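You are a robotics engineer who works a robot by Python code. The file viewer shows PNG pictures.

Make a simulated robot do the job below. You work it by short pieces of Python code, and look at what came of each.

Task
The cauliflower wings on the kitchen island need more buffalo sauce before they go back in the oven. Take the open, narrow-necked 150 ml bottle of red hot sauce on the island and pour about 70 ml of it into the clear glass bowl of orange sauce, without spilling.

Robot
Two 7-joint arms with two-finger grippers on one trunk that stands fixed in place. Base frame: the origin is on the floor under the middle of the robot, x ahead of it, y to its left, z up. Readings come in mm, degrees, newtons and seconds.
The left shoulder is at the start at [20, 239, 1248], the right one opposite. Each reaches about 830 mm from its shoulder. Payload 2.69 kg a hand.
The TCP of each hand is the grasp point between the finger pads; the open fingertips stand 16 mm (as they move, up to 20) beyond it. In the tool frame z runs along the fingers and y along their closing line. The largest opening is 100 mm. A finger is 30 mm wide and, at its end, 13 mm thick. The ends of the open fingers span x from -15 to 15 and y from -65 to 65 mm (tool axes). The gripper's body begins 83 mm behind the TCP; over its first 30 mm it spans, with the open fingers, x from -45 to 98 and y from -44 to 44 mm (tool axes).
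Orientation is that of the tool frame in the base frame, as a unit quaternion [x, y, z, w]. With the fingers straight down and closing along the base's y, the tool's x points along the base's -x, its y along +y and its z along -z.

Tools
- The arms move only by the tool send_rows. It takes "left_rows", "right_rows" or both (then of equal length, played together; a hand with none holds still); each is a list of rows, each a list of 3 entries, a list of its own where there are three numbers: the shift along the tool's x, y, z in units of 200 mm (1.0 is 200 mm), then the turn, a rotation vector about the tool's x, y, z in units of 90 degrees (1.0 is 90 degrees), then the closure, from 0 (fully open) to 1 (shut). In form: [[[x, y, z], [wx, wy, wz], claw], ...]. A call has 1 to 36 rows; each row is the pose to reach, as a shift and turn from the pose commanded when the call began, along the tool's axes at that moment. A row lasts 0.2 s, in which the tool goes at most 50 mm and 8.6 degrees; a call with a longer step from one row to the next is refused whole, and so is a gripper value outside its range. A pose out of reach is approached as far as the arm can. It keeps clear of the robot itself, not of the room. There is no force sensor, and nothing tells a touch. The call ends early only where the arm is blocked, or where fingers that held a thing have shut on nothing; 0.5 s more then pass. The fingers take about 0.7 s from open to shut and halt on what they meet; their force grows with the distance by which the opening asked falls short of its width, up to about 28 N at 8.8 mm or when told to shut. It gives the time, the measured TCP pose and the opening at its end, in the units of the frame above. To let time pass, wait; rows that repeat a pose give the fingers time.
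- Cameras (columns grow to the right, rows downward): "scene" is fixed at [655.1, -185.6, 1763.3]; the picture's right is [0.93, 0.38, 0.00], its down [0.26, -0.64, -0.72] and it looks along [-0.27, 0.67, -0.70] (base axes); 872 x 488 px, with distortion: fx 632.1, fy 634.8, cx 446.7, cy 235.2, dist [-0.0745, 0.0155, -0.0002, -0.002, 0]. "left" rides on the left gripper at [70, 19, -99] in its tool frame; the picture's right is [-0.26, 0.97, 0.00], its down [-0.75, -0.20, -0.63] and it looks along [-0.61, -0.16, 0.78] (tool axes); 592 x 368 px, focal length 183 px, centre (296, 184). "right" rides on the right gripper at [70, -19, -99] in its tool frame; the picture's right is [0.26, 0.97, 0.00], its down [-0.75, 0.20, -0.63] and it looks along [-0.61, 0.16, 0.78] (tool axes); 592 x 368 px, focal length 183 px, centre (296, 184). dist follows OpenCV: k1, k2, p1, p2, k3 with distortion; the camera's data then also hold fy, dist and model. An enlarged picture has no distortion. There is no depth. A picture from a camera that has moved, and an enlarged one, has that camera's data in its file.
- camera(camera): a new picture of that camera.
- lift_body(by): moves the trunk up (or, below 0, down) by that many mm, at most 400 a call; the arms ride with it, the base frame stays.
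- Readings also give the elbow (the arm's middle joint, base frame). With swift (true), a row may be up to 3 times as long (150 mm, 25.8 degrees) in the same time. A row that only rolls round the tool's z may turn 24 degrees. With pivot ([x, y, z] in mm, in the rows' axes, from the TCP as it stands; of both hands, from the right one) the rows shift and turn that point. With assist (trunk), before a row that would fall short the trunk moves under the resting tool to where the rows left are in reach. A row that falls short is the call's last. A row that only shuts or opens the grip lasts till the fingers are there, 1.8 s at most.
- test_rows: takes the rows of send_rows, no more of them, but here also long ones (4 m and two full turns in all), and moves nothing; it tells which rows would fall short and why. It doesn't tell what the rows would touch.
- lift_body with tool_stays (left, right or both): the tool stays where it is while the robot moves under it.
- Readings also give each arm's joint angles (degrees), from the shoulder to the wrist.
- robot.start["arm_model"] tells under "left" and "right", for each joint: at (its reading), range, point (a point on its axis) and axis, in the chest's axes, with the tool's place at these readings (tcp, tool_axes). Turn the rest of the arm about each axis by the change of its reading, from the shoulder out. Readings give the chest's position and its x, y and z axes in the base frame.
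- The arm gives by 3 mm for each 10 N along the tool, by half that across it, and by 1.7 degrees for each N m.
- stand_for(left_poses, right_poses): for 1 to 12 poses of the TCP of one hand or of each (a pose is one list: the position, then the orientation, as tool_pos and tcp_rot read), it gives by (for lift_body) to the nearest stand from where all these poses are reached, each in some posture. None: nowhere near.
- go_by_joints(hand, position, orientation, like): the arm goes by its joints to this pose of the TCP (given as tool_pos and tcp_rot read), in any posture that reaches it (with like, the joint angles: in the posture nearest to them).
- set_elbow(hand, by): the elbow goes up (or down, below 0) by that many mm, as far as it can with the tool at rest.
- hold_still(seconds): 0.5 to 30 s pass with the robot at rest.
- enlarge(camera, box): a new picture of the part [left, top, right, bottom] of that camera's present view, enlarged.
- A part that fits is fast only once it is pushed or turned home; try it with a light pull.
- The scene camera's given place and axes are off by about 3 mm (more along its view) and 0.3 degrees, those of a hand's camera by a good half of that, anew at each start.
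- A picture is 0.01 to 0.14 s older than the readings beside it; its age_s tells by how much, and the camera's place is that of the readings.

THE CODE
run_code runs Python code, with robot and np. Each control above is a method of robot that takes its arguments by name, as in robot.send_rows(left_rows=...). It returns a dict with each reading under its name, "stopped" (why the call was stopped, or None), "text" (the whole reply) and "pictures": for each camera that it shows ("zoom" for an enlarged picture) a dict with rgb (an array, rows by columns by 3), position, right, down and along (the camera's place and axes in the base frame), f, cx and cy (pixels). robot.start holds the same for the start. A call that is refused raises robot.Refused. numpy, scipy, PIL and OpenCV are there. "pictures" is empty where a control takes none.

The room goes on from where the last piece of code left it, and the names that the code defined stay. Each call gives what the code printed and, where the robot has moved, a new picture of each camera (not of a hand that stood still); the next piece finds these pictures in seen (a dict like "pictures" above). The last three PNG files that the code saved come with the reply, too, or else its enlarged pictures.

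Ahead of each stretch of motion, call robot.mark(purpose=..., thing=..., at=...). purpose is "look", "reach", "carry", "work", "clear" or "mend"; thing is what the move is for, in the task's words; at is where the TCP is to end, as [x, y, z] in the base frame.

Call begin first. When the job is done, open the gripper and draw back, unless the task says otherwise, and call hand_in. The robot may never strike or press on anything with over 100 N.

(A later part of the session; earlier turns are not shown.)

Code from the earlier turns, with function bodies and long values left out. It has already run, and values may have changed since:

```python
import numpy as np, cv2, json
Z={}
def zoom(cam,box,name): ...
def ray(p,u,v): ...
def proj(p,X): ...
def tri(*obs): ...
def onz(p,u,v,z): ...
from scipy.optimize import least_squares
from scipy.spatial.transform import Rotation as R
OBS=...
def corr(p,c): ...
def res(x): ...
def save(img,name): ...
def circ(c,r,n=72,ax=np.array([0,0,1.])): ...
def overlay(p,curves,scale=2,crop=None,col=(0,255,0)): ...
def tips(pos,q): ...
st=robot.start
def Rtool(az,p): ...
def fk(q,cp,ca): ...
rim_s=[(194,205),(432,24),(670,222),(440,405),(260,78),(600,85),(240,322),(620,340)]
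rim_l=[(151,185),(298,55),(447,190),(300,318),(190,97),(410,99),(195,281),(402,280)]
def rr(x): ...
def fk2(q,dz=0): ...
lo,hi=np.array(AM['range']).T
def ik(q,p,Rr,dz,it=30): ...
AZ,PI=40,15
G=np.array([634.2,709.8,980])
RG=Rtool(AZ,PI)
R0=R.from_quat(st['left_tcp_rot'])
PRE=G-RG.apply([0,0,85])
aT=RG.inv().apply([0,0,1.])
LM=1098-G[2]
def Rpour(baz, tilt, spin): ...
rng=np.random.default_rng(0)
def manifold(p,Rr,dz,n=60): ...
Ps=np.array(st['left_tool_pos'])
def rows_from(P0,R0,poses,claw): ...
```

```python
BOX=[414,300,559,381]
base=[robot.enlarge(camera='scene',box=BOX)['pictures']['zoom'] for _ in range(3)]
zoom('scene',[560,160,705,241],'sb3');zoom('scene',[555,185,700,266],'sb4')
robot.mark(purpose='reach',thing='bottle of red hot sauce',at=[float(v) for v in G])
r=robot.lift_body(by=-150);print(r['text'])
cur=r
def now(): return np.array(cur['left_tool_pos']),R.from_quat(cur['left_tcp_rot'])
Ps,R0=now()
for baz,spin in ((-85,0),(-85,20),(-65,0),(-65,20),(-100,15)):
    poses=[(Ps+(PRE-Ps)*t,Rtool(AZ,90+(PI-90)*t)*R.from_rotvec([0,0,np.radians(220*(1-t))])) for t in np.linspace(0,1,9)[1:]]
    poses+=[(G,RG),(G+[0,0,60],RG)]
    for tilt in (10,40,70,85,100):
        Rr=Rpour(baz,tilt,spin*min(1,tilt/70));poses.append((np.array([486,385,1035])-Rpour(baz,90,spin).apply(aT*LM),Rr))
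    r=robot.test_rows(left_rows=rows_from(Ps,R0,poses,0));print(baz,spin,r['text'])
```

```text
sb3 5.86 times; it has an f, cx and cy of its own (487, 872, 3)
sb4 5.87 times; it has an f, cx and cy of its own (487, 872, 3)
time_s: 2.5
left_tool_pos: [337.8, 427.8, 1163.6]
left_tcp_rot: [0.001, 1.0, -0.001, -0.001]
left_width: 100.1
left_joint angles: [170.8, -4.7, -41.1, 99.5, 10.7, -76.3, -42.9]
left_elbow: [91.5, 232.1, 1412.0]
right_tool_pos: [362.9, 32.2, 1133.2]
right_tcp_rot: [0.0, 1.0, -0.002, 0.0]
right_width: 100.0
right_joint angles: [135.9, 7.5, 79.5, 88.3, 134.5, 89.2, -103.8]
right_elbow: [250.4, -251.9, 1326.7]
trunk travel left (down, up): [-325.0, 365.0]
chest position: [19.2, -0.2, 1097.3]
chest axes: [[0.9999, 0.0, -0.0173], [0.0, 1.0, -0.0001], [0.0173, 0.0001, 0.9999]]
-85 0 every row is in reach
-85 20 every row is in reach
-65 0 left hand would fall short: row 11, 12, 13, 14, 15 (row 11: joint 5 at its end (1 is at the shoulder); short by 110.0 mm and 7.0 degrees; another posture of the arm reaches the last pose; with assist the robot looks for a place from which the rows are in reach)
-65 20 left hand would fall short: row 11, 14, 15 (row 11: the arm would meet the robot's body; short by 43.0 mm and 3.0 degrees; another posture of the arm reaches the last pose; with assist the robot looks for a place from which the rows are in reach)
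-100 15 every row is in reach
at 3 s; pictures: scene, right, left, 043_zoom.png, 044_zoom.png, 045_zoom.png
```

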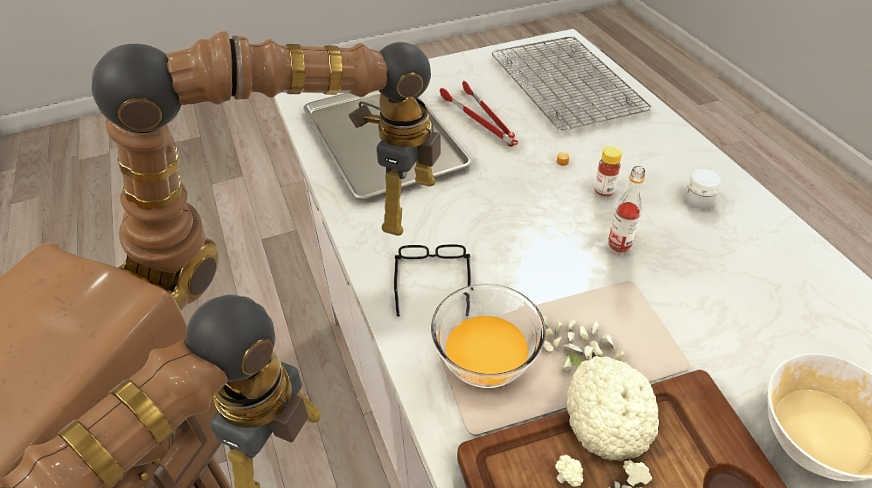

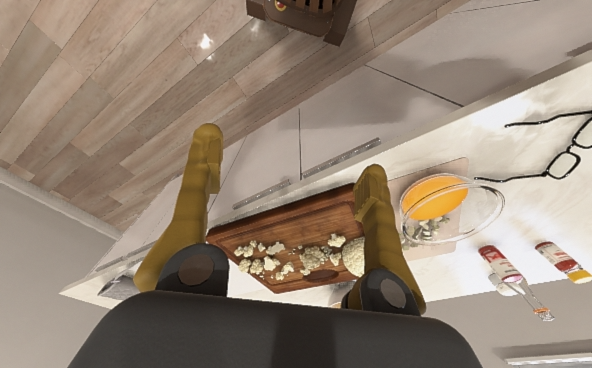

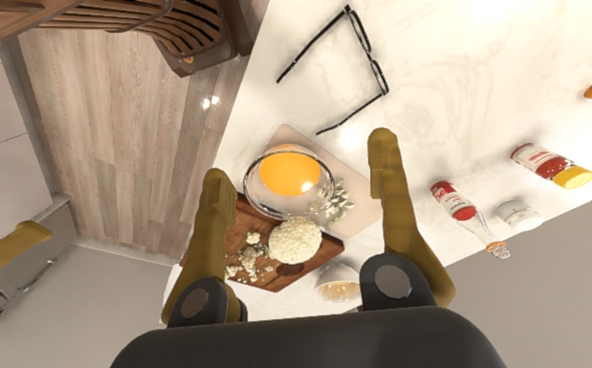

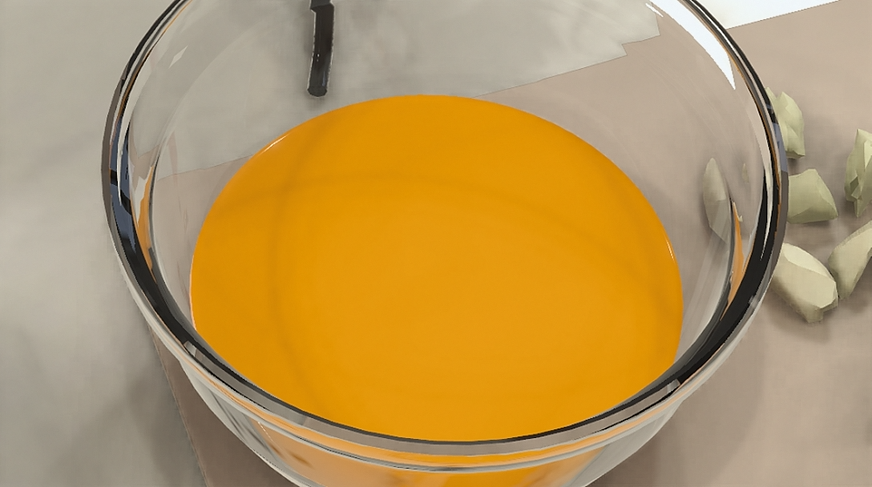

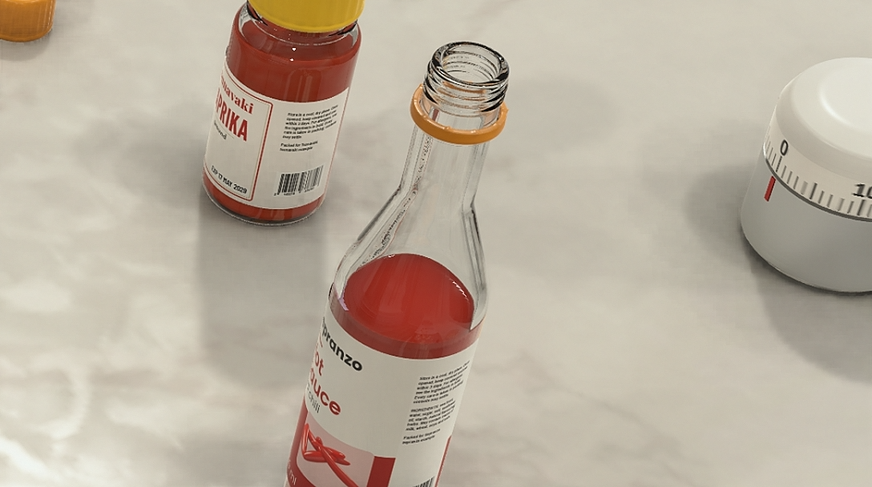

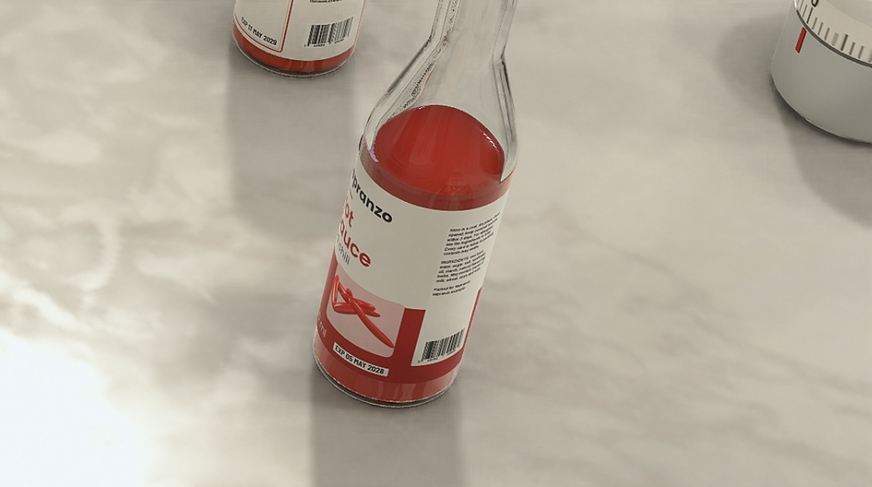

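```python
dz=-150
for seed in ([135,35,-10,85,15,30,150],[135,50,10,85,25,30,125],[130,60,25,85,25,35,110]):
    qp,e=ik(seed,PRE,RG,dz);qg,e2=ik(qp,G,RG,dz);print('pre',qp.round(),fk2(qp,dz)[2][3].round(),'g',qg.round())
    q=qg
    for baz,spin in ((-85,20),):
        for t in np.linspace(0,1,8):
            Rr=Rtool(AZ+(baz+90-spin-AZ)*t,PI);q,e=ik(q,G+[0,0,70]+(np.array([480,490,1050])-G-[0,0,70])*t,Rr,dz)
        print('  carry',q.round(),round(e,4),fk2(q,dz)[2][3].round())
        for tilt in np.linspace(0,95,10):
            Rr=Rpour(baz,tilt,spin);q,e=ik(q,np.array([480,500,1045]),Rr,dz)
        print('  pour',q.round(),round(e,4),fk2(q,dz)[2][3].round())
qp,e=ik([135,50,10,85,25,30,125],PRE,RG,dz);q0=np.array(cur['left_joint angles'])
for t in np.linspace(0,1,11):
    P,M,pts=fk2(q0+(qp-q0)*t,dz);print(P.round(),(P+M@[98,0,-100]).round(),pts[5].round())
zoom('left',[415,170,530,265],'lb2');zoom('right',[465,235,565,330],'rb2');zoom('right',[390,160,515,250],'rw2')
```

```text
pre [141.  42. -12.  89.  10.  39. 152.] [ 211.  461. 1258.] g [120.  42.  -3.  60.  11.  24. 154.]
  carry [170.  42. -38. 112. -88.  43. 172.] 0.6302 [ 103.  470. 1315.]
  pour [145.  -1. -43. 129. -23.  57. 113.] 0.0 [ 246.  251. 1345.]
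pre [142.  59.   5.  89.  13.  43. 124.] [ 164.  515. 1210.] g [118.  52.  16.  60.  15.  27. 130.]
  carry [170.  42. -38. 112. -88.  43. 172.] 0.6302 [ 103.  470. 1315.]
  pour [145.  -1. -43. 129. -23.  57. 113.] 0.0 [ 246.  251. 1345.]
pre [137.  70.  21.  89.  14.  45. 108.] [ 142.  538. 1166.] g [116.  56.  27.  60.  16.  28. 120.]
  carry [  47.   11. -124.  113.   41.  112.  -44.] 0.0 [274. 327. 895.]
  pour [  29.   15. -147.  129.   11.   89. -108.] 0.0155 [204. 337. 838.]
[ 337.  428. 1163.] [ 239.  429. 1263.] [ 337.  429. 1368.]
[ 387.  445. 1129.] [ 280.  421. 1217.] [ 362.  443. 1333.]
[ 435.  458. 1098.] [ 327.  409. 1172.] [ 383.  455. 1296.]
[ 481.  467. 1072.] [ 379.  396. 1136.] [ 400.  465. 1260.]
[ 521.  476. 1051.] [ 433.  386. 1112.] [ 413.  473. 1226.]
[ 556.  489. 1037.] [ 486.  387. 1103.] [ 423.  480. 1192.]
[ 583.  508. 1027.] [ 531.  404. 1106.] [ 429.  488. 1161.]
[ 599.  534. 1021.] [ 562.  439. 1116.] [ 431.  496. 1132.]
[ 604.  569. 1016.] [ 572.  490. 1126.] [ 431.  506. 1104.]
[ 595.  611. 1010.] [ 557.  550. 1130.] [ 427.  517. 1079.]
[ 571.  657. 1002.] [ 517.  611. 1123.] [ 420.  530. 1055.]
lb2 3.87 times; it has an f, cx and cy of its own (368, 592, 3)
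rb2 3.87 times; it has an f, cx and cy of its own (368, 592, 3)
rw2 4.09 times; it has an f, cx and cy of its own (368, 592, 3)
at 3 s; pictures: 053_zoom.png, 054_zoom.png, 055_zoom.png
```

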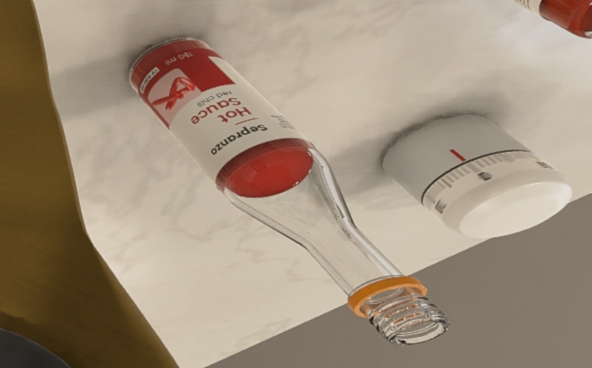

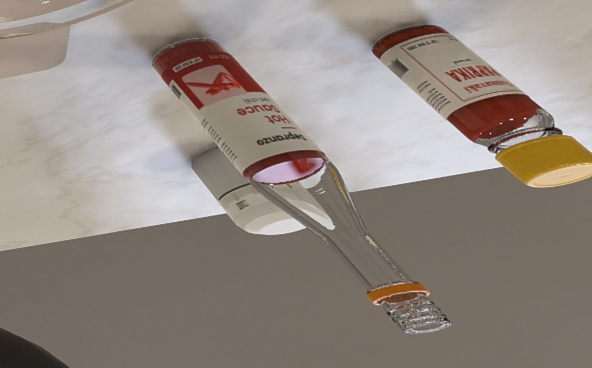

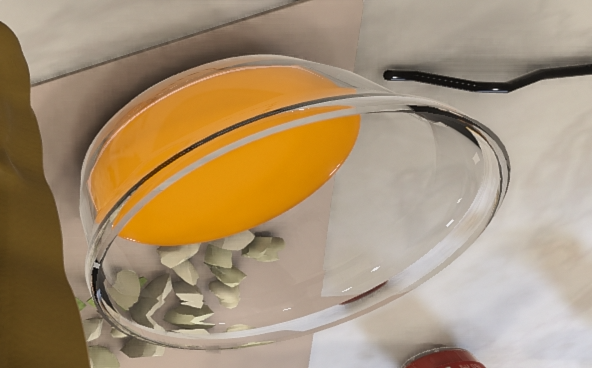

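```python
zoom('left',[230,135,350,230],'lw2');zoom('left',[260,0,400,145],'lg2');zoom('right',[470,105,592,195],'rg2')
```

```text
lw2 3.87 times; it has an f, cx and cy of its own (368, 592, 3)
lg2 2.54 times; it has an f, cx and cy of its own (368, 592, 3)
rg2 4.09 times; it has an f, cx and cy of its own (368, 592, 3)
at 3 s; pictures: 056_zoom.png, 057_zoom.png, 058_zoom.png
```

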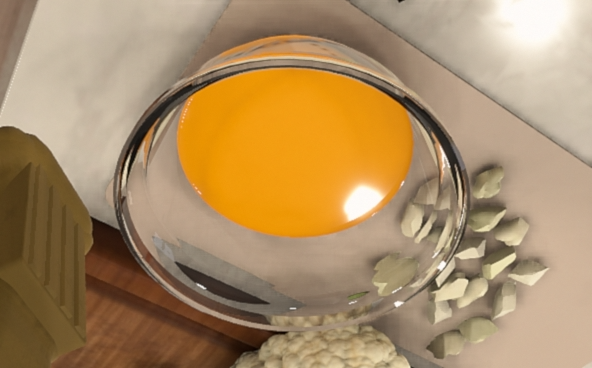

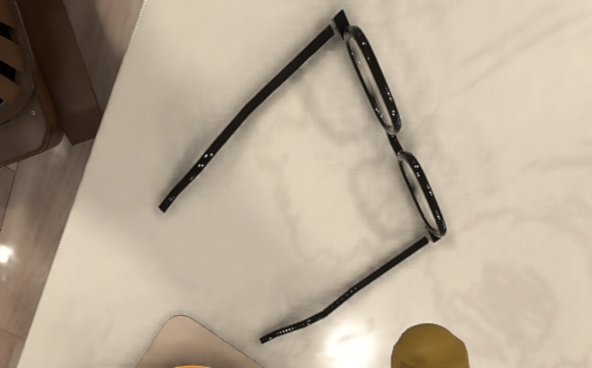

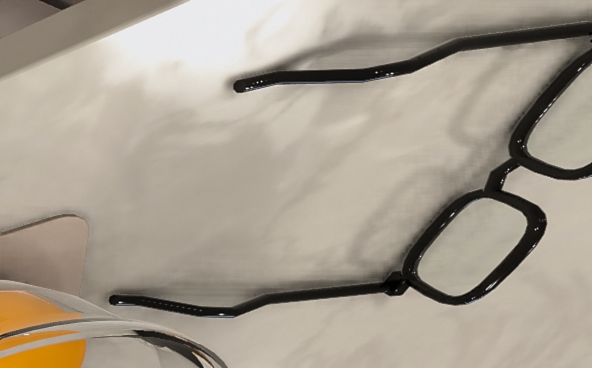

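```python
OBS['mouth']+=[('lb2',419,332),('rb2',428,327)]
OBS['liq']+=[('lb2',269,172),('rb2',289,171)]
OBS['tipL']+=[('lg2',162,209),('rg2',236,86)]
OBS['tipR']=[('lg',253,335),('lg2',262,340),('rg2',112,300)]
OBS['hingeL']+=[('lg2',341,20)];OBS['hingeR']+=[('lg2',433,236),('rg2',396,284)]
del OBS['bliq']
names=list(OBS)
x0=np.r_[np.zeros(18),np.concatenate([tri(*[(Z[n],u,v) for n,u,v in OBS[k]])[0] for k in names])]
s=least_squares(res,x0);print(s.cost,s.x[:18].reshape(3,6).round(2))
for k,p in zip(names,s.x[18:].reshape(-1,3)):print(k,p.round(1))
CS=s.x[:6].copy();CL0=s.x[6:12].copy();CR0=s.x[12:18].copy()
HP=np.array([[x,y,z] for x in(-15,15) for y in(-65,65) for z in(20,-30,-80)]+[[x,y,z] for x in(-45,98) for y in(-44,44) for z in(-83,-113)]+[[x,y,-150] for x in(-60,100) for y in(-60,60)],float)
PRE2=G-RG.apply([0,0,135])+[0,0,40]
qp,e=ik([142,59,5,89,13,43,124],PRE2,RG,dz);print(PRE2,qp.round(),e)
for t in np.linspace(0,1,11):
    P,M,pts=fk2(q0+(qp-q0)*t,dz);H=P+HP@M.T
    print(P.round(),'bottle',np.linalg.norm(H[:,:2]-G[:2],axis=1).min().round(),'lowest',H[:,2].min().round())
sm=lambda t:(lambda t:t*t*(3-2*t))(np.clip(t,0,1))
qg,e=ik(qp,G,RG,dz);print('g',qg.round())
for baz,spin in((-80,15),(-70,15),(-60,15)):
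    q=qg;print(baz,spin)
    for t in np.linspace(0,1,21):
        tilt=60*t;yaw=(AZ-(baz+90-spin))*(1-t)
        Rr=R.from_rotvec([0,0,np.radians(yaw)])*Rpour(baz,tilt,spin)
        pe=np.array([486,385,1080])-Rpour(baz,60,spin).apply(aT*LM)
        q,e=ik(q,G+[0,0,50]+(pe-G-[0,0,50])*t,Rr,dz)
        if round(t*20)%5==0:print('  ',q.round(),round(e,3),fk2(q,dz)[2][3].round())
    for tilt in (70,80,90,100):
        Rr=Rpour(baz,tilt,spin);q,e=ik(q,np.array([486,385,1045])-Rr.apply(aT*LM),Rr,dz)
    print('  pour',q.round(),round(e,3),fk2(q,dz)[2][3].round())
```

```text
16.440750162908042 [[-0.24 -5.26  0.53 -0.4   0.01  0.27]
 [-0.4   1.41 -0.66 -0.34 -0.03 -0.06]
 [ 0.49  0.49  0.47 -0.16 -0.31  0.07]]
mouth [ 635.8  708.9 1095.9]
liq [ 636.3  708.7 1004.6]
tipL [320.3 398.5 913.8]
hingeL [259.  520.  917.5]
hingeR [381.2 571.  918.2]
cap [469.3 919.8 929.3]
pap [ 575.3  856.5 1015.8]
tipR [427.5 444.7 914. ]
[ 534.30781492  625.98050434 1054.94057109] [163.  60.  -5. 103.  20.  48. 115.] 4.956056576612718e-06
[ 337.  428. 1163.] bottle 325.0 lowest 1143.0
[ 379.  448. 1135.] bottle 301.0 lowest 1110.0
[ 421.  463. 1111.] bottle 290.0 lowest 1078.0
[ 460.  475. 1093.] bottle 268.0 lowest 1049.0
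[ 494.  487. 1081.] bottle 246.0 lowest 1026.0
[ 523.  502. 1074.] bottle 203.0 lowest 1013.0
[ 545.  519. 1071.] bottle 161.0 lowest 1005.0
[ 557.  541. 1069.] bottle 124.0 lowest 1004.0
[ 560.  567. 1067.] bottle 102.0 lowest 1010.0
[ 553.  596. 1063.] bottle 98.0 lowest 1022.0
[ 534.  626. 1055.] bottle 125.0 lowest 1033.0
g [117.  55.  23.  60.  16.  28. 123.]
-80 15
   [125.  54.  18.  62.  25.  26. 114.] 0.0 [ 217.  493. 1187.]
   [145.  58.   5.  84.  20.  30. 101.] 0.0 [ 163.  511. 1222.]
   [161.  56.  -9. 102.  13.  32.  91.] 0.0 [ 124.  510. 1252.]
   [170.  51. -20. 117.   3.  35.  87.] 0.007 [ 102.  495. 1286.]
   [170.  38. -28. 131. -14.  43.  95.] 0.002 [ 110.  448. 1335.]
  pour [160.  16. -30. 133.  -6.  57.  76.] 0.0 [ 170.  343. 1374.]
-70 15
   [125.  54.  18.  62.  25.  26. 114.] 0.0 [ 217.  493. 1187.]
   [145.  57.   4.  86.  22.  33. 101.] 0.0 [ 164.  508. 1225.]
   [160.  54.  -9. 105.  18.  38.  92.] 0.0 [ 130.  503. 1261.]
   [168.  48. -18. 121.  12.  44.  86.] 0.0 [ 110.  484. 1296.]
   [170.  38. -23. 136.   4.  53.  84.] 0.001 [ 111.  448. 1334.]
  pour [161.  16. -24. 137.  13.  61.  66.] 0.0 [ 166.  338. 1378.]
-60 15
   [125.  54.  18.  62.  25.  26. 114.] 0.0 [ 217.  493. 1187.]
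   [146.  56.   4.  87.  23.  37. 101.] 0.0 [ 166.  506. 1229.]
   [159.  52.  -8. 107.  22.  45.  93.] 0.0 [ 137.  496. 1268.]
   [165.  44. -15. 124.  20.  53.  88.] 0.0 [ 125.  469. 1308.]
   [166.  36. -16. 140.  19.  63.  84.] 0.0 [ 129.  433. 1340.]
  pour [160.  13. -17. 139.  30.  65.  63.] 0.0 [ 174.  319. 1380.]
at 3 s; pictures: none, as the robot has not moved
```

```python
G=np.array([636,708.8,978.])
PRE2=G-RG.apply([0,0,135])+[0,0,72];RP2=Rtool(AZ,20)
qp,e=ik([150,55,-3,95,18,40,125],PRE2,RP2,dz);print(PRE2,qp.round(),e)
for t in np.linspace(0.3,1,8):
    P,M,pts=fk2(q0+(qp-q0)*t,dz);H=P+HP@M.T
    print(P.round(),'bottle',np.linalg.norm(H[:,:2]-G[:2],axis=1).min().round(),'lowest',H[H[:,2].argmin()].round())
robot.mark(purpose='reach',thing='bottle of red hot sauce',at=[float(v) for v in G])
cur=robot.go_by_joints(hand='left',position=[float(v) for v in PRE2],orientation=[float(v) for v in RP2.as_quat()],like=[float(v) for v in qp]);print(cur['text'])
```

```text
[ 536.10781492  624.98050434 1084.94057109] [165.  47. -12. 101.  33.  38. 117.] 1.327588886365454e-05
[ 457.  471. 1115.] bottle 276.0 lowest [ 413.  502. 1070.]
[ 490.  485. 1108.] bottle 246.0 lowest [ 448.  495. 1053.]
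[ 517.  501. 1105.] bottle 201.0 lowest [ 485.  490. 1044.]
[ 538.  521. 1103.] bottle 158.0 lowest [ 513.  517. 1039.]
[ 550.  544. 1102.] bottle 123.0 lowest [ 541.  520. 1038.]
[ 554.  570. 1100.] bottle 104.0 lowest [ 566.  531. 1043.]
[ 550.  598. 1094.] bottle 100.0 lowest [ 583.  552. 1053.]
[ 536.  625. 1085.] bottle 125.0 lowest [ 505.  684. 1064.]
time_s: 6.9
left_tool_pos: [536.3, 624.4, 1085.1]
left_tcp_rot: [0.77, 0.28, 0.539, -0.197]
left_width: 100.1
left_joint angles: [164.2, 44.5, -13.5, 100.8, 32.4, 36.3, 120.5]
left_elbow: [109.3, 469.2, 1307.2]
right_tool_pos: [362.8, 32.1, 1132.7]
right_tcp_rot: [-0.001, 1.0, -0.002, 0.0]
right_width: 100.0
right_joint angles: [135.9, 7.5, 79.5, 88.3, 134.5, 89.2, -103.8]
right_elbow: [247.6, -251.3, 1324.0]
trunk travel left (down, up): [-325.0, 365.0]
chest position: [19.1, -0.2, 1096.8]
chest axes: [[0.9999, 0.0, -0.0173], [0.0, 1.0, -0.0001], [0.0173, 0.0001, 0.9999]]
at 7 s; pictures: scene, left
```

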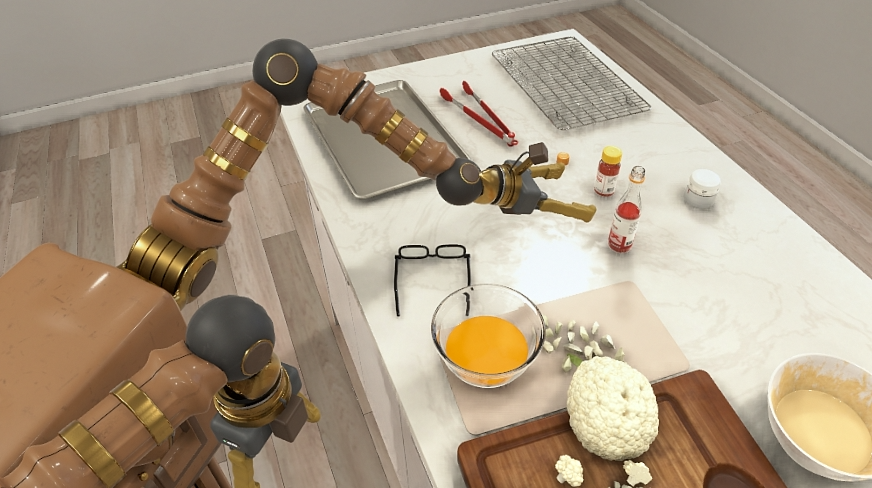

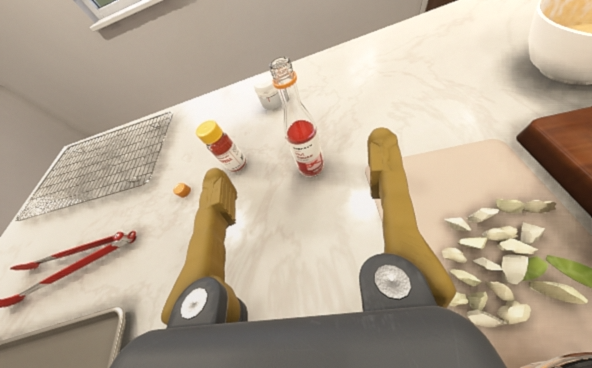

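```python
zoom('left',[200,50,400,185],'lb3');zoom('left',[150,105,270,205],'lc3');zoom('left',[240,52,345,117],'lb3n')
```

```text
lb3 2.73 times; it has an f, cx and cy of its own (368, 592, 3)
lc3 3.68 times; it has an f, cx and cy of its own (368, 592, 3)
lb3n 5.64 times; it has an f, cx and cy of its own (368, 592, 3)
at 7 s; pictures: 061_zoom.png, 062_zoom.png, 063_zoom.png
```

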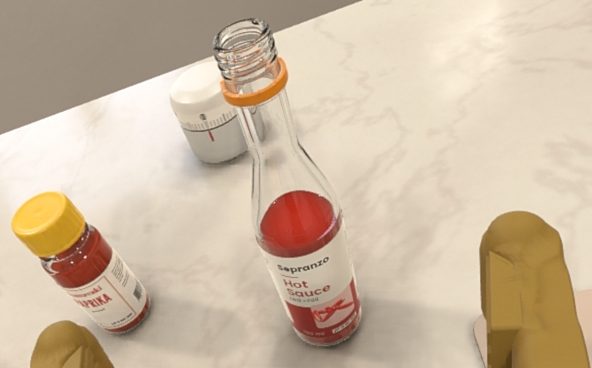

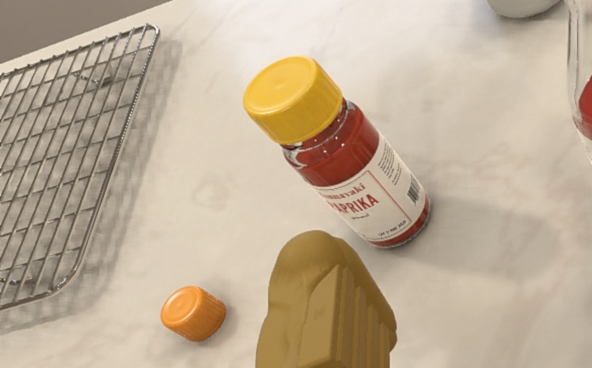

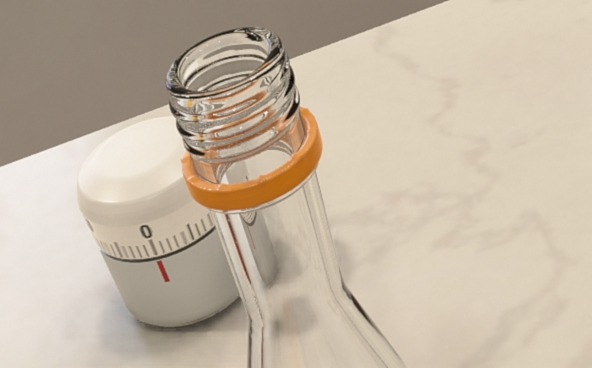

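```python
def corr(p,c):
    q=dict(p);B=np.c_[p['right'],p['down'],p['along']];B2=B@R.from_rotvec(np.radians(c[3:])).as_matrix()
    q['position']=np.array(p['position'])+B@c[:3];q['right'],q['down'],q['along']=B2.T
    return q
OBS['mouth']+=[('lb3n',224,61)];OBS['liq']+=[('lb3',297,218)];OBS['pap']+=[('lc3',279,84)];OBS['cap']+=[('lc3',181,305)]
def res2(x):
    P=x[18:].reshape(-1,3);return np.r_[res(x),(P[0,:2]-P[1,:2])/0.4]
x0=np.r_[np.zeros(18),np.concatenate([tri(*[(Z[n],u,v) for n,u,v in OBS[k]])[0] for k in names])]
s=least_squares(res2,x0);print(s.cost,s.x[:18].reshape(3,6).round(2))
for k,p in zip(names,s.x[18:].reshape(-1,3)):print(k,p.round(1))
CS=s.x[:6].copy();CL0=s.x[6:12].copy();CR0=s.x[12:18].copy();CC={'s':CS,'l':CL0,'r':CR0}
PP=s.x[18:].reshape(-1,3);BXY=(PP[0,:2]+PP[1,:2])/2
def rectify(p,o,ax,h0,h1,w=32,sc=5):
    # picture resampled on the plane through the axis that faces the camera
    d=o-p['position'];u=np.cross(d,ax);u/=np.linalg.norm(u)
    hh,ww=np.meshgrid(np.arange(h1,h0,-1/sc),np.arange(-w,w,1/sc),indexing='ij')
    uv=proj(p,(o+hh[...,None]*ax+ww[...,None]*u).reshape(-1,3)).reshape(*hh.shape,2).astype(np.float32)
    return cv2.remap(p['rgb'],uv[...,0]-.5,uv[...,1]-.5,cv2.INTER_CUBIC)
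ims=[]
for n in('rb2','lb2','lb3','sb2'):
    im=rectify(corr(Z[n],CC[n[0]]),np.r_[BXY,0],np.array([0,0,1.]),890,1110).copy()
    for z in range(900,1110,10):
        y=(1110-z)*5;cv2.line(im,(0,y),(12,y),(0,255,0),1);cv2.putText(im,str(z),(0,y-2),0,.35,(0,0,255),1)
    for r_ in(-22.5,-11,0,11,22.5):
        x=int((32+r_)*5);im[::6,x]=(0,255,0)
    ims.append(im)
save(np.hstack(ims),'rect.png')
```

```text
17.679324587923574 [[-1.63  2.76 -3.4  -0.31 -0.32 -0.15]
 [ 1.93 -1.09 -0.34 -0.09 -0.19 -0.12]
 [ 0.66  1.03 -0.09 -0.29 -0.06 -0.21]]
mouth [ 635.4  710.1 1096.9]
liq [ 635.4  710.  1005.7]
tipL [320.1 400.  913.9]
hingeL [258.7 521.4 917.8]
hingeR [380.8 572.4 918.7]
cap [468.4 921.1 930.5]
pap [ 574.6  858.  1016.6]
tipR [427.4 446.3 914.2]
at 7 s; pictures: rect.png
```

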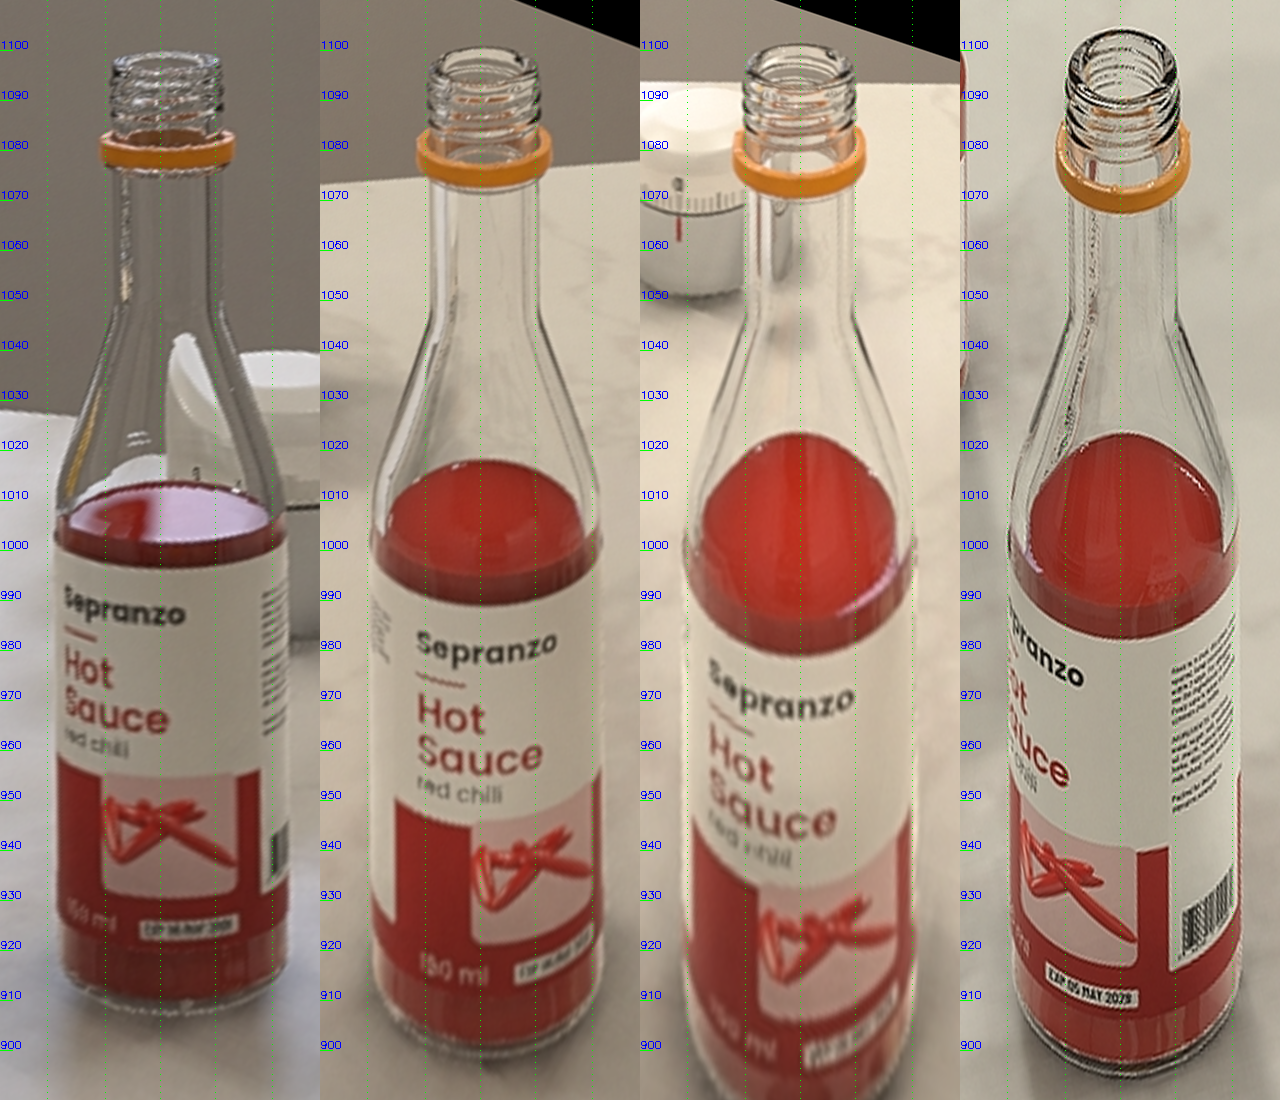

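```python
G=np.array([635.8,709.7,976.]);ZM=1096.5;LM=ZM-G[2]
hs=np.arange(919,ZM,0.25)+.125
rin=np.interp(hs,[919,1007,1015,1048,1053,1097],[20.5,20.5,19.2,8.6,8.1,8.0])
def vol(tilt,head=0):
    t=np.radians(tilt);lev=ZM*np.cos(t)-8*np.sin(t)+head
    u=np.clip((lev-hs*np.cos(t))/np.sin(t)/rin,-1,1)
    return (rin**2*(np.arcsin(u)+np.pi/2+u*np.sqrt(1-u*u))).sum()*.25/1000
print('V0',(np.pi*rin[hs<1005.7]**2).sum()*.25/1000)
for t in (70,74,76,78,80,82,84,86,88,89,90,91,92,94):print(t,[round(vol(t,h),1) for h in(0,2,4,6)])
rim_l2=[(114,200),(296,59),(471,203),(300,330)];rim_r2=[(511,170),(85,275),(370,94),(210,351)]
def rr(x):
    return [np.linalg.norm(onz(corr(Z[n],CC[n[0]]),u,v,x[2])[:2]-x[:2])-x[3] for n,L in(('sw2',rim_s),('lw',rim_l),('lw2',rim_l2),('rw2',rim_r2)) for u,v in L]
s=least_squares(rr,[485,380,990,85]);print('rim',s.x,s.fun.round(1));RIM=s.x
def edge(p,c,r,z,angs,span=9):
    # subpixel edge of the coloured sauce along radial lines
    im=p['rgb'].astype(np.float32);S=im[...,0]-im[...,2];out=[]
    for a in np.radians(angs):
        rs=np.arange(r-span,r+span,0.05);uv=proj(p,np.c_[c[0]+rs*np.cos(a),c[1]+rs*np.sin(a),np.full_like(rs,z)]).astype(np.float32)
        v=cv2.remap(S,uv[None,:,0]-.5,uv[None,:,1]-.5,cv2.INTER_LINEAR)[0]
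        a0,a1=np.median(v[:40]),np.median(v[-40:])
        if a0-a1<60:continue
        k=np.argmax(v<(a0+a1)/2);out.append(uv[k])
    return np.array(out)
def onzv(p,uv,z):
    d=p['along']+np.outer((uv[:,0]-p['cx'])/p['f'],p['right'])+np.outer((uv[:,1]-p['cy'])/p['f'],p['down'])
    return p['position']+d*((z-p['position'][2])/d[:,2])[:,None]
views=[(corr(base[0],CS),np.arange(5,210,3)),(corr(Z['lw'],CL0),np.arange(-115,80,3)),(corr(Z['lw2'],CL0),np.arange(-110,75,3)),(corr(Z['rw2'],CR0),np.arange(5,115,3))]
E=[edge(p,RIM[:2],64,947,a,7) for p,a in views]
s=least_squares(lambda x:np.concatenate([np.linalg.norm(onzv(p,e,x[2])[:,:2]-x[:2],axis=1)-x[3] for (p,a),e in zip(views,E)]),[486,375,947,64],loss='soft_l1',f_scale=.4)
print('sauce',s.x,np.median(np.abs(s.fun)),[len(e) for e in E]);LQ=s.x
```

```text
V0 114.53206162421883
70 [np.float64(152.6), np.float64(153.7), np.float64(154.7), np.float64(155.6)]
74 [np.float64(149.5), np.float64(152.4), np.float64(154.1), np.float64(155.1)]
76 [np.float64(145.4), np.float64(149.5), np.float64(152.7), np.float64(154.8)]
78 [np.float64(139.1), np.float64(144.5), np.float64(149.2), np.float64(152.9)]
80 [np.float64(129.3), np.float64(136.6), np.float64(143.0), np.float64(148.4)]
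82 [np.float64(114.1), np.float64(123.6), np.float64(132.5), np.float64(140.3)]
84 [np.float64(95.4), np.float64(105.9), np.float64(116.2), np.float64(126.1)]
86 [np.float64(75.4), np.float64(86.1), np.float64(97.0), np.float64(107.9)]
88 [np.float64(55.2), np.float64(65.7), np.float64(76.7), np.float64(87.8)]
89 [np.float64(45.5), np.float64(55.6), np.float64(66.4), np.float64(77.6)]
90 [np.float64(36.1), np.float64(45.8), np.float64(56.3), np.float64(67.3)]
91 [np.float64(27.3), np.float64(36.3), np.float64(46.4), np.float64(57.2)]
92 [np.float64(19.2), np.float64(27.4), np.float64(36.9), np.float64(47.3)]
94 [np.float64(6.4), np.float64(12.2), np.float64(19.9), np.float64(28.9)]
rim [488.31428303 374.02851748 996.60498097  87.2910006 ] [-0.9 -0.1 -0.7 -1.9 -0.9  0.1 -1.  -0.9 -1.4 -1.1  0.3 -0.9 -2.1  0.7
  0.3 -1.6  0.7 -1.  -0.4  0.9  0.4  1.8  6.6  3. ]
sauce [488.75050215 373.86245476 943.42358436  64.3694594 ] 0.2742948847580351 [69, 65, 54, 37]
at 7 s; pictures: none, as the robot has not moved
```

```python
from scipy.spatial.transform import Slerp
BC=np.array([488.4,374.]);BAZ,SPIN=-76,24
bdir=np.array([np.cos(np.radians(BAZ)),np.sin(np.radians(BAZ))])
def pour_pose(tilt):
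    zm=np.interp(tilt,[40,55,70,80,90,100],[1128,1096,1062,1042,1031,1025]);back=np.interp(tilt,[40,55,70,80,100],[30,20,13,12,12])
    Rr=Rpour(BAZ,tilt,SPIN);return np.r_[BC-bdir*back,zm]-Rr.apply(aT*LM),Rr
def bez(P,t):
    P=[np.array(p,float) for p in P]
    while len(P)>1:P=[a+(b-a)*t for a,b in zip(P,P[1:])]
    return P[0]
def slerp(a,b,t):return a*R.from_rotvec((a.inv()*b).as_rotvec()*t)
T0=55
def carry(t):
    pe,Re=pour_pose(T0)
    return bez([G,G+[0,0,80],pe+[40,90,25],pe],t),slerp(RG,Re,np.clip((t-.12)/.88,0,1)**1.5)
Ps,R0=now()
def appr(t):return bez([Ps,Ps+[8,7,-60],G-RG.apply([0,0,80]),G],t),slerp(R0,RG,sm(t*1.5))
BP=np.array([aT*(h-G[2])+RG.inv().apply([r_*np.cos(a),r_*np.sin(a),0]) for h,r_ in((913,23),(960,23),(1007,23),(1020,20),(1035,15),(1048,11),(1080,13.5),(1096,11)) for a in np.linspace(0,6.28,16)])
HP2=np.array([[x,y,z] for x in(-15,15) for y in(-50,50) for z in(20,-30,-80)]+[[x,y,z] for x in np.linspace(-45,98,8) for y in(-44,44) for z in(-83,-98,-113)]+[[x,y,-150] for x in np.linspace(-60,100,5) for y in(-60,60)],float)
def clear(p,Rr):
    X=p+Rr.apply(np.r_[BP,HP2]);d=np.hypot(np.linalg.norm(X[:,:2]-BC,axis=1)-85,X[:,2]-996)
    return 'rim %.0f low %.0f'%(d.min(),X[:,2].min())
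for t in np.linspace(0,1,6):print(carry(t)[0].round(),clear(*carry(t)))
for tl in (62,70,80,85,90,95):print(tl,pour_pose(tl)[0].round(),clear(*pour_pose(tl)))
fw=[carry(t) for t in np.linspace(0,1,9)[1:]]+[pour_pose(t) for t in(70,82,96)]
poses=[appr(t) for t in np.linspace(0,1,6)[1:]]+fw+fw[::-1][1:]+[(G,RG),appr(.4)]
print(robot.test_rows(left_rows=rows_from(Ps,R0,poses,0))['text'])
```

```text
[636. 710. 976.] rim 119 low 913
[ 621.  695. 1014.] rim 95 low 951
[ 585.  658. 1036.] rim 68 low 970
[ 539.  606. 1043.] rim 68 low 976
[ 493.  547. 1039.] rim 47 low 975
[ 460.  489. 1027.] rim 10 low 972
62 [ 459.  493. 1024.] rim 14 low 968
70 [ 458.  496. 1021.] rim 14 low 965
80 [ 457.  501. 1021.] rim 13 low 966
85 [ 456.  502. 1026.] rim 14 low 972
90 [ 456.  503. 1031.] rim 15 low 976
95 [ 456.  502. 1039.] rim 19 low 983
every row is in reach
at 7 s; pictures: scene
```

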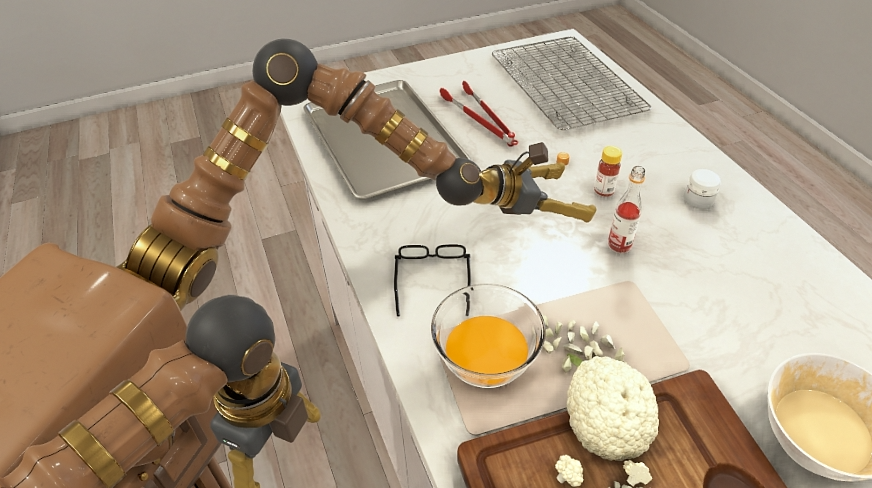

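```python
CMD=[PRE2.copy(),RP2]
def go(poses,claw,show=True):
    global cur
    cur=robot.send_rows(left_rows=rows_from(CMD[0],CMD[1],poses,claw))
    CMD[0],CMD[1]=np.array(poses[-1][0]),poses[-1][1]
    p,Rr=now()
    if show or cur['stopped']:print('t',cur['time_s'],'stopped',cur['stopped'],'pos',p,'err',(p-CMD[0]).round(1),np.degrees((Rr*CMD[1].inv()).as_rotvec()).round(2),'w',cur['left_width'],cur['left_joint angles'],cur['left_elbow'],cur['chest position'])
    return cur
robot.mark(purpose='reach',thing='bottle of red hot sauce',at=[float(v) for v in G])
go([appr(sm(t)) for t in np.linspace(0,1,13)[1:]],0);
```

```text
t 10.4 stopped None pos [635.  711.  977.1] err [-0.8  1.3  1.1] [-0.05 -0.05  0.06] w 100.1 [118.4, 50.6, 13.2, 59.8, 14.3, 26.3, 134.4] [219.6, 485.3, 1170.1] [19.3, -0.2, 1096.8]
at 10 s; pictures: scene, left
```

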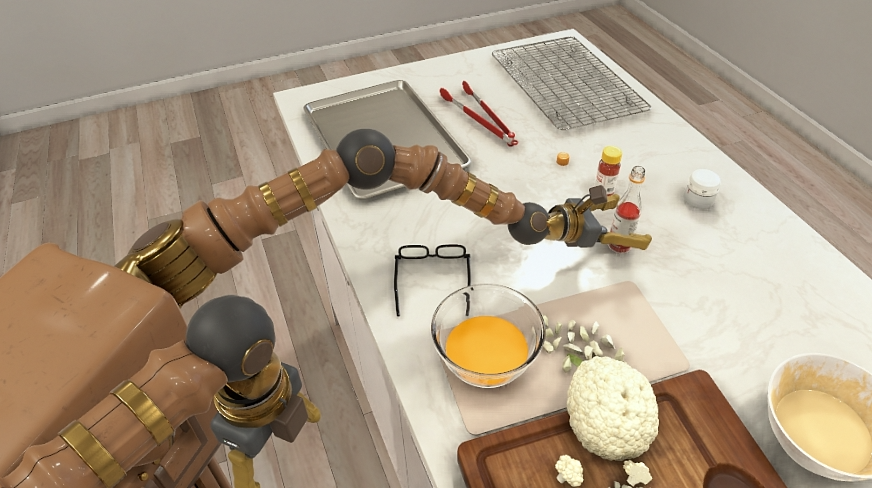

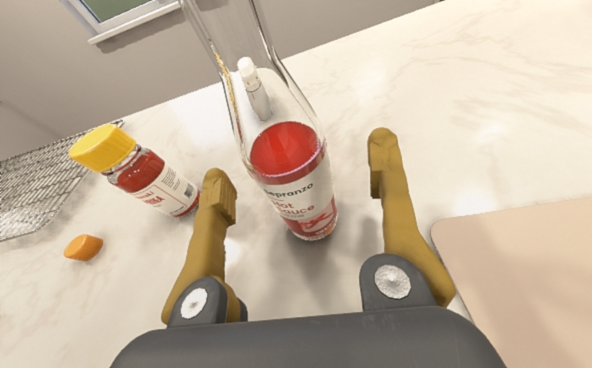

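```python
zoom('left',[100,5,490,250],'lb4')
p=corr(Z['lb4'],CL0)
cv=[circ([G[0],G[1],z],r) for z,r in((914,23),(1001,23),(1005.7,20.5),(1048,11))]+tips(cur['left_tool_pos'],cur['left_tcp_rot'])
save(overlay(p,cv,2),'a.png')
```

```text
lb4 1.50 times; it has an f, cx and cy of its own (368, 592, 3)
at 10 s; pictures: a.png
```

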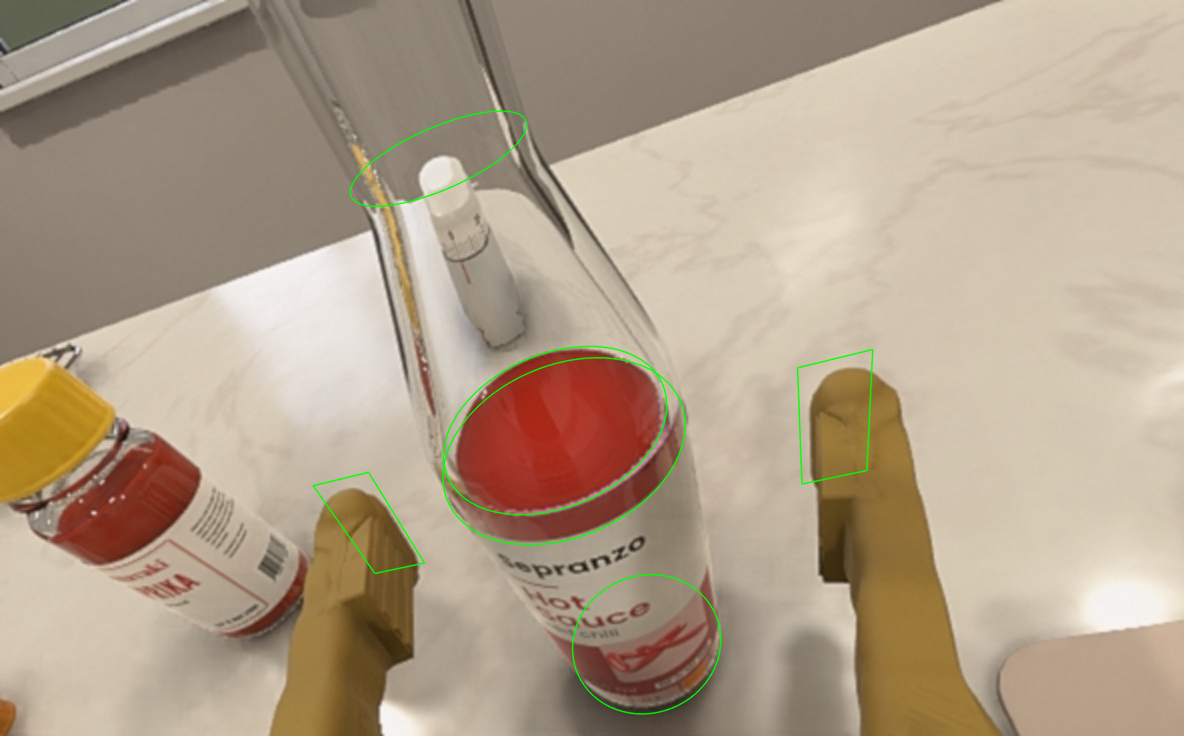

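```python
go([(G,RG)],1.0)
GP,GR=now()
zoom('left',[100,5,490,250],'lb5');zoom('scene',[560,158,700,265],'sb5')
p=corr(Z['lb5'],CL0)
cv=[circ([G[0],G[1],z],r) for z,r in((914,23),(1001,23),(1005.7,20.5),(1048,11),(1096.5,10.5))]
save(overlay(p,cv,2),'a.png');save(overlay(corr(Z['sb5'],CS),cv,1),'b.png')
```

```text
t 12.1 stopped None pos [636.1 711.3 975.7] err [ 0.3  1.6 -0.3] [-0.03 -0.04  0.21] w 41.7 [118.4, 50.1, 12.8, 59.6, 15.5, 26.3, 133.9] [218.9, 478.2, 1170.8] [19.0, -0.3, 1096.8]
lb5 1.50 times; it has an f, cx and cy of its own (368, 592, 3)
sb5 4.51 times; it has an f, cx and cy of its own (487, 872, 3)
at 12 s; pictures: scene, left, a.png, b.png
```

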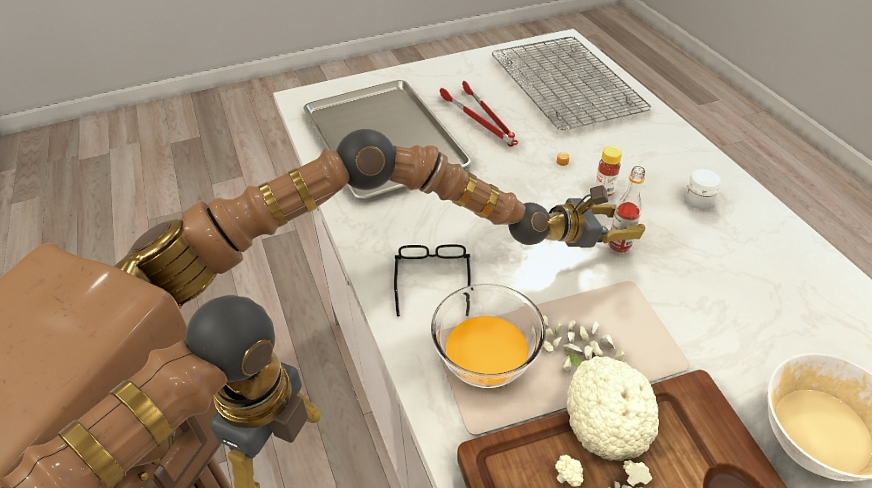

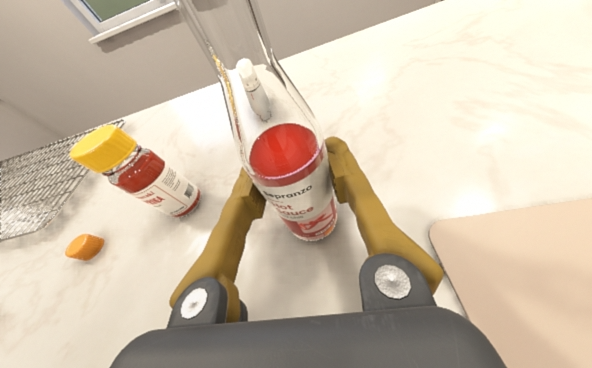

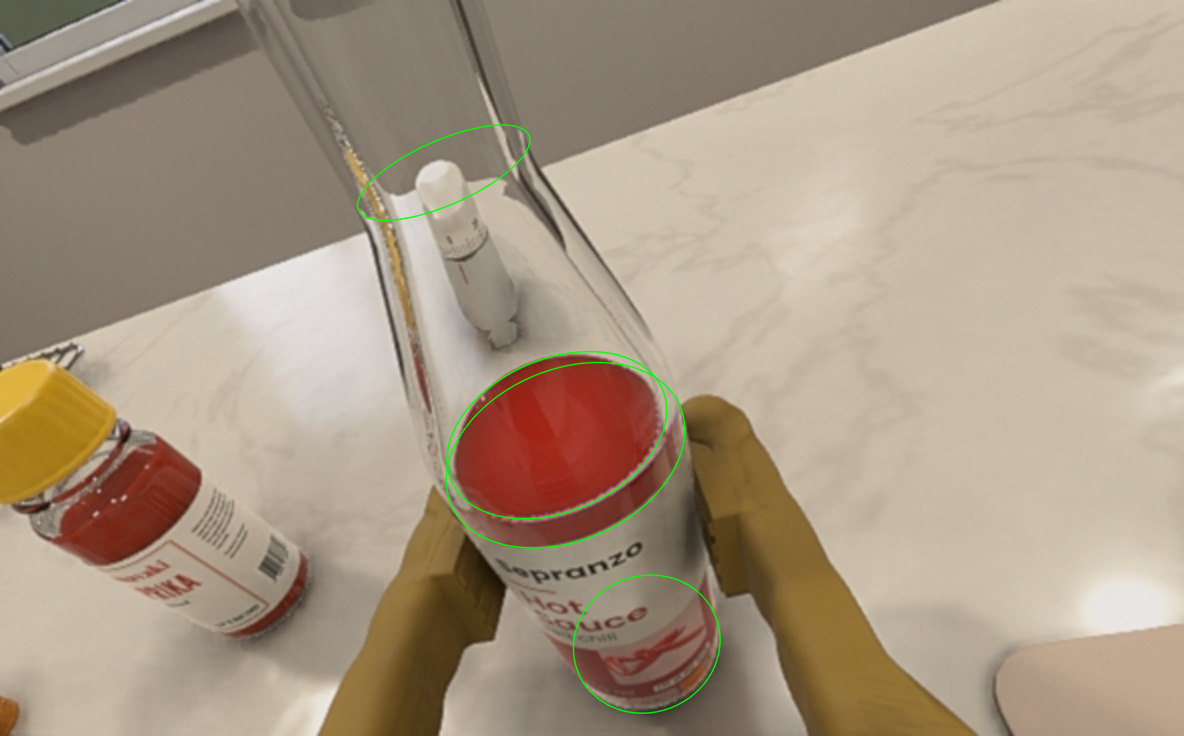

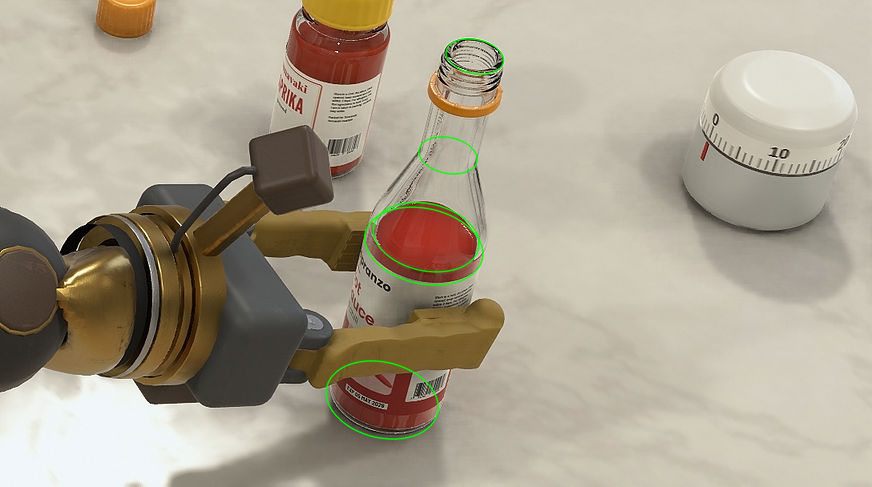

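```python
import time
ANG=np.arange(8,208,2.5)
def fitc(p):
    p=corr(p,CS);e=edge(p,LQ[:2],LQ[3],LQ[2],ANG,6)
    s=least_squares(lambda x:np.linalg.norm(onzv(p,e,LQ[2])[:,:2]-x[:2],axis=1)-x[2],[*LQ[:2],LQ[3]],loss='cauchy',f_scale=.15);return s.x
cs=np.array([fitc(b) for b in base]);print(cs.round(2));C0=cs.mean(0)
LV=[LQ[2],C0[2]]
def level(p=None):
    if p is None:p=robot.enlarge(camera='scene',box=BOX)['pictures']['zoom']
    Z['last']=p;p=corr(p,CS);x=np.array(LV)
    for span in (8,4):
        e=edge(p,C0[:2],x[1],x[0],ANG,span)
        s=least_squares(lambda x:np.linalg.norm(onzv(p,e,x[0])[:,:2]-C0[:2],axis=1)-x[1],x,loss='soft_l1' if span>5 else 'cauchy',f_scale=.15);x=s.x
    LV[:]=x;r0=C0[2];V=np.pi*(x[0]-LQ[2])*(r0*r0+r0*x[1]+x[1]**2)/3000
    return round(V,1),round(x[0]-LQ[2],2),round(x[1]-r0,2),int((np.abs(s.fun)<.3).sum())
t_=time.time();print(level(),time.time()-t_)
def pour_pose(tilt):
    zm=np.interp(tilt,[40,55,70,80,90,100],[1138,1106,1068,1047,1034,1026]);back=np.interp(tilt,[40,55,70,80,100],[30,22,13,12,12])
    Rr=Rpour(BAZ,tilt,SPIN);return np.r_[BC-bdir*back,zm]-Rr.apply(aT*LM),Rr
T0=70
def carry(t):
    pe,Re=pour_pose(T0)
    return bez([G,G+[0,0,85],pe+[25,70,30],pe],t),slerp(RG,Re,np.clip((t-.12)/.88,0,1)**1.5)
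for t in np.linspace(0,1,11):
    p,Rr=carry(t);print(p.round(),clear(p,Rr),'tilt',np.degrees(np.arccos(min(1,Rr.apply(aT)[2]))).round(),'mouth',(p+Rr.apply(aT*LM)).round())
```

```text
[[488.89 373.48  64.63]
 [488.89 373.48  64.63]
 [488.89 373.48  64.63]]
(np.float64(0.2), np.float64(0.01), np.float64(0.01), 80) 1.6339366436004639
[636. 710. 976.] rim 119 low 913 tilt 0.0 mouth [ 636.  710. 1096.]
[631. 706. 999.] rim 108 low 936 tilt 0.0 mouth [ 631.  706. 1119.]
[ 620.  694. 1017.] rim 94 low 953 tilt 2.0 mouth [ 622.  691. 1137.]
[ 602.  677. 1030.] rim 79 low 965 tilt 7.0 mouth [ 611.  666. 1150.]
[ 580.  655. 1039.] rim 66 low 973 tilt 13.0 mouth [ 596.  633. 1157.]
[ 556.  629. 1045.] rim 62 low 977 tilt 20.0 mouth [ 579.  594. 1157.]
[ 531.  602. 1046.] rim 68 low 980 tilt 29.0 mouth [ 560.  551. 1152.]
[ 507.  573. 1045.] rim 65 low 982 tilt 38.0 mouth [ 541.  507. 1140.]
[ 486.  546. 1041.] rim 43 low 982 tilt 48.0 mouth [ 522.  463. 1121.]
[ 469.  519. 1035.] rim 26 low 980 tilt 59.0 mouth [ 503.  422. 1097.]
[ 458.  496. 1027.] rim 18 low 971 tilt 70.0 mouth [ 485.  387. 1068.]
at 12 s; pictures: 073_zoom.png
```

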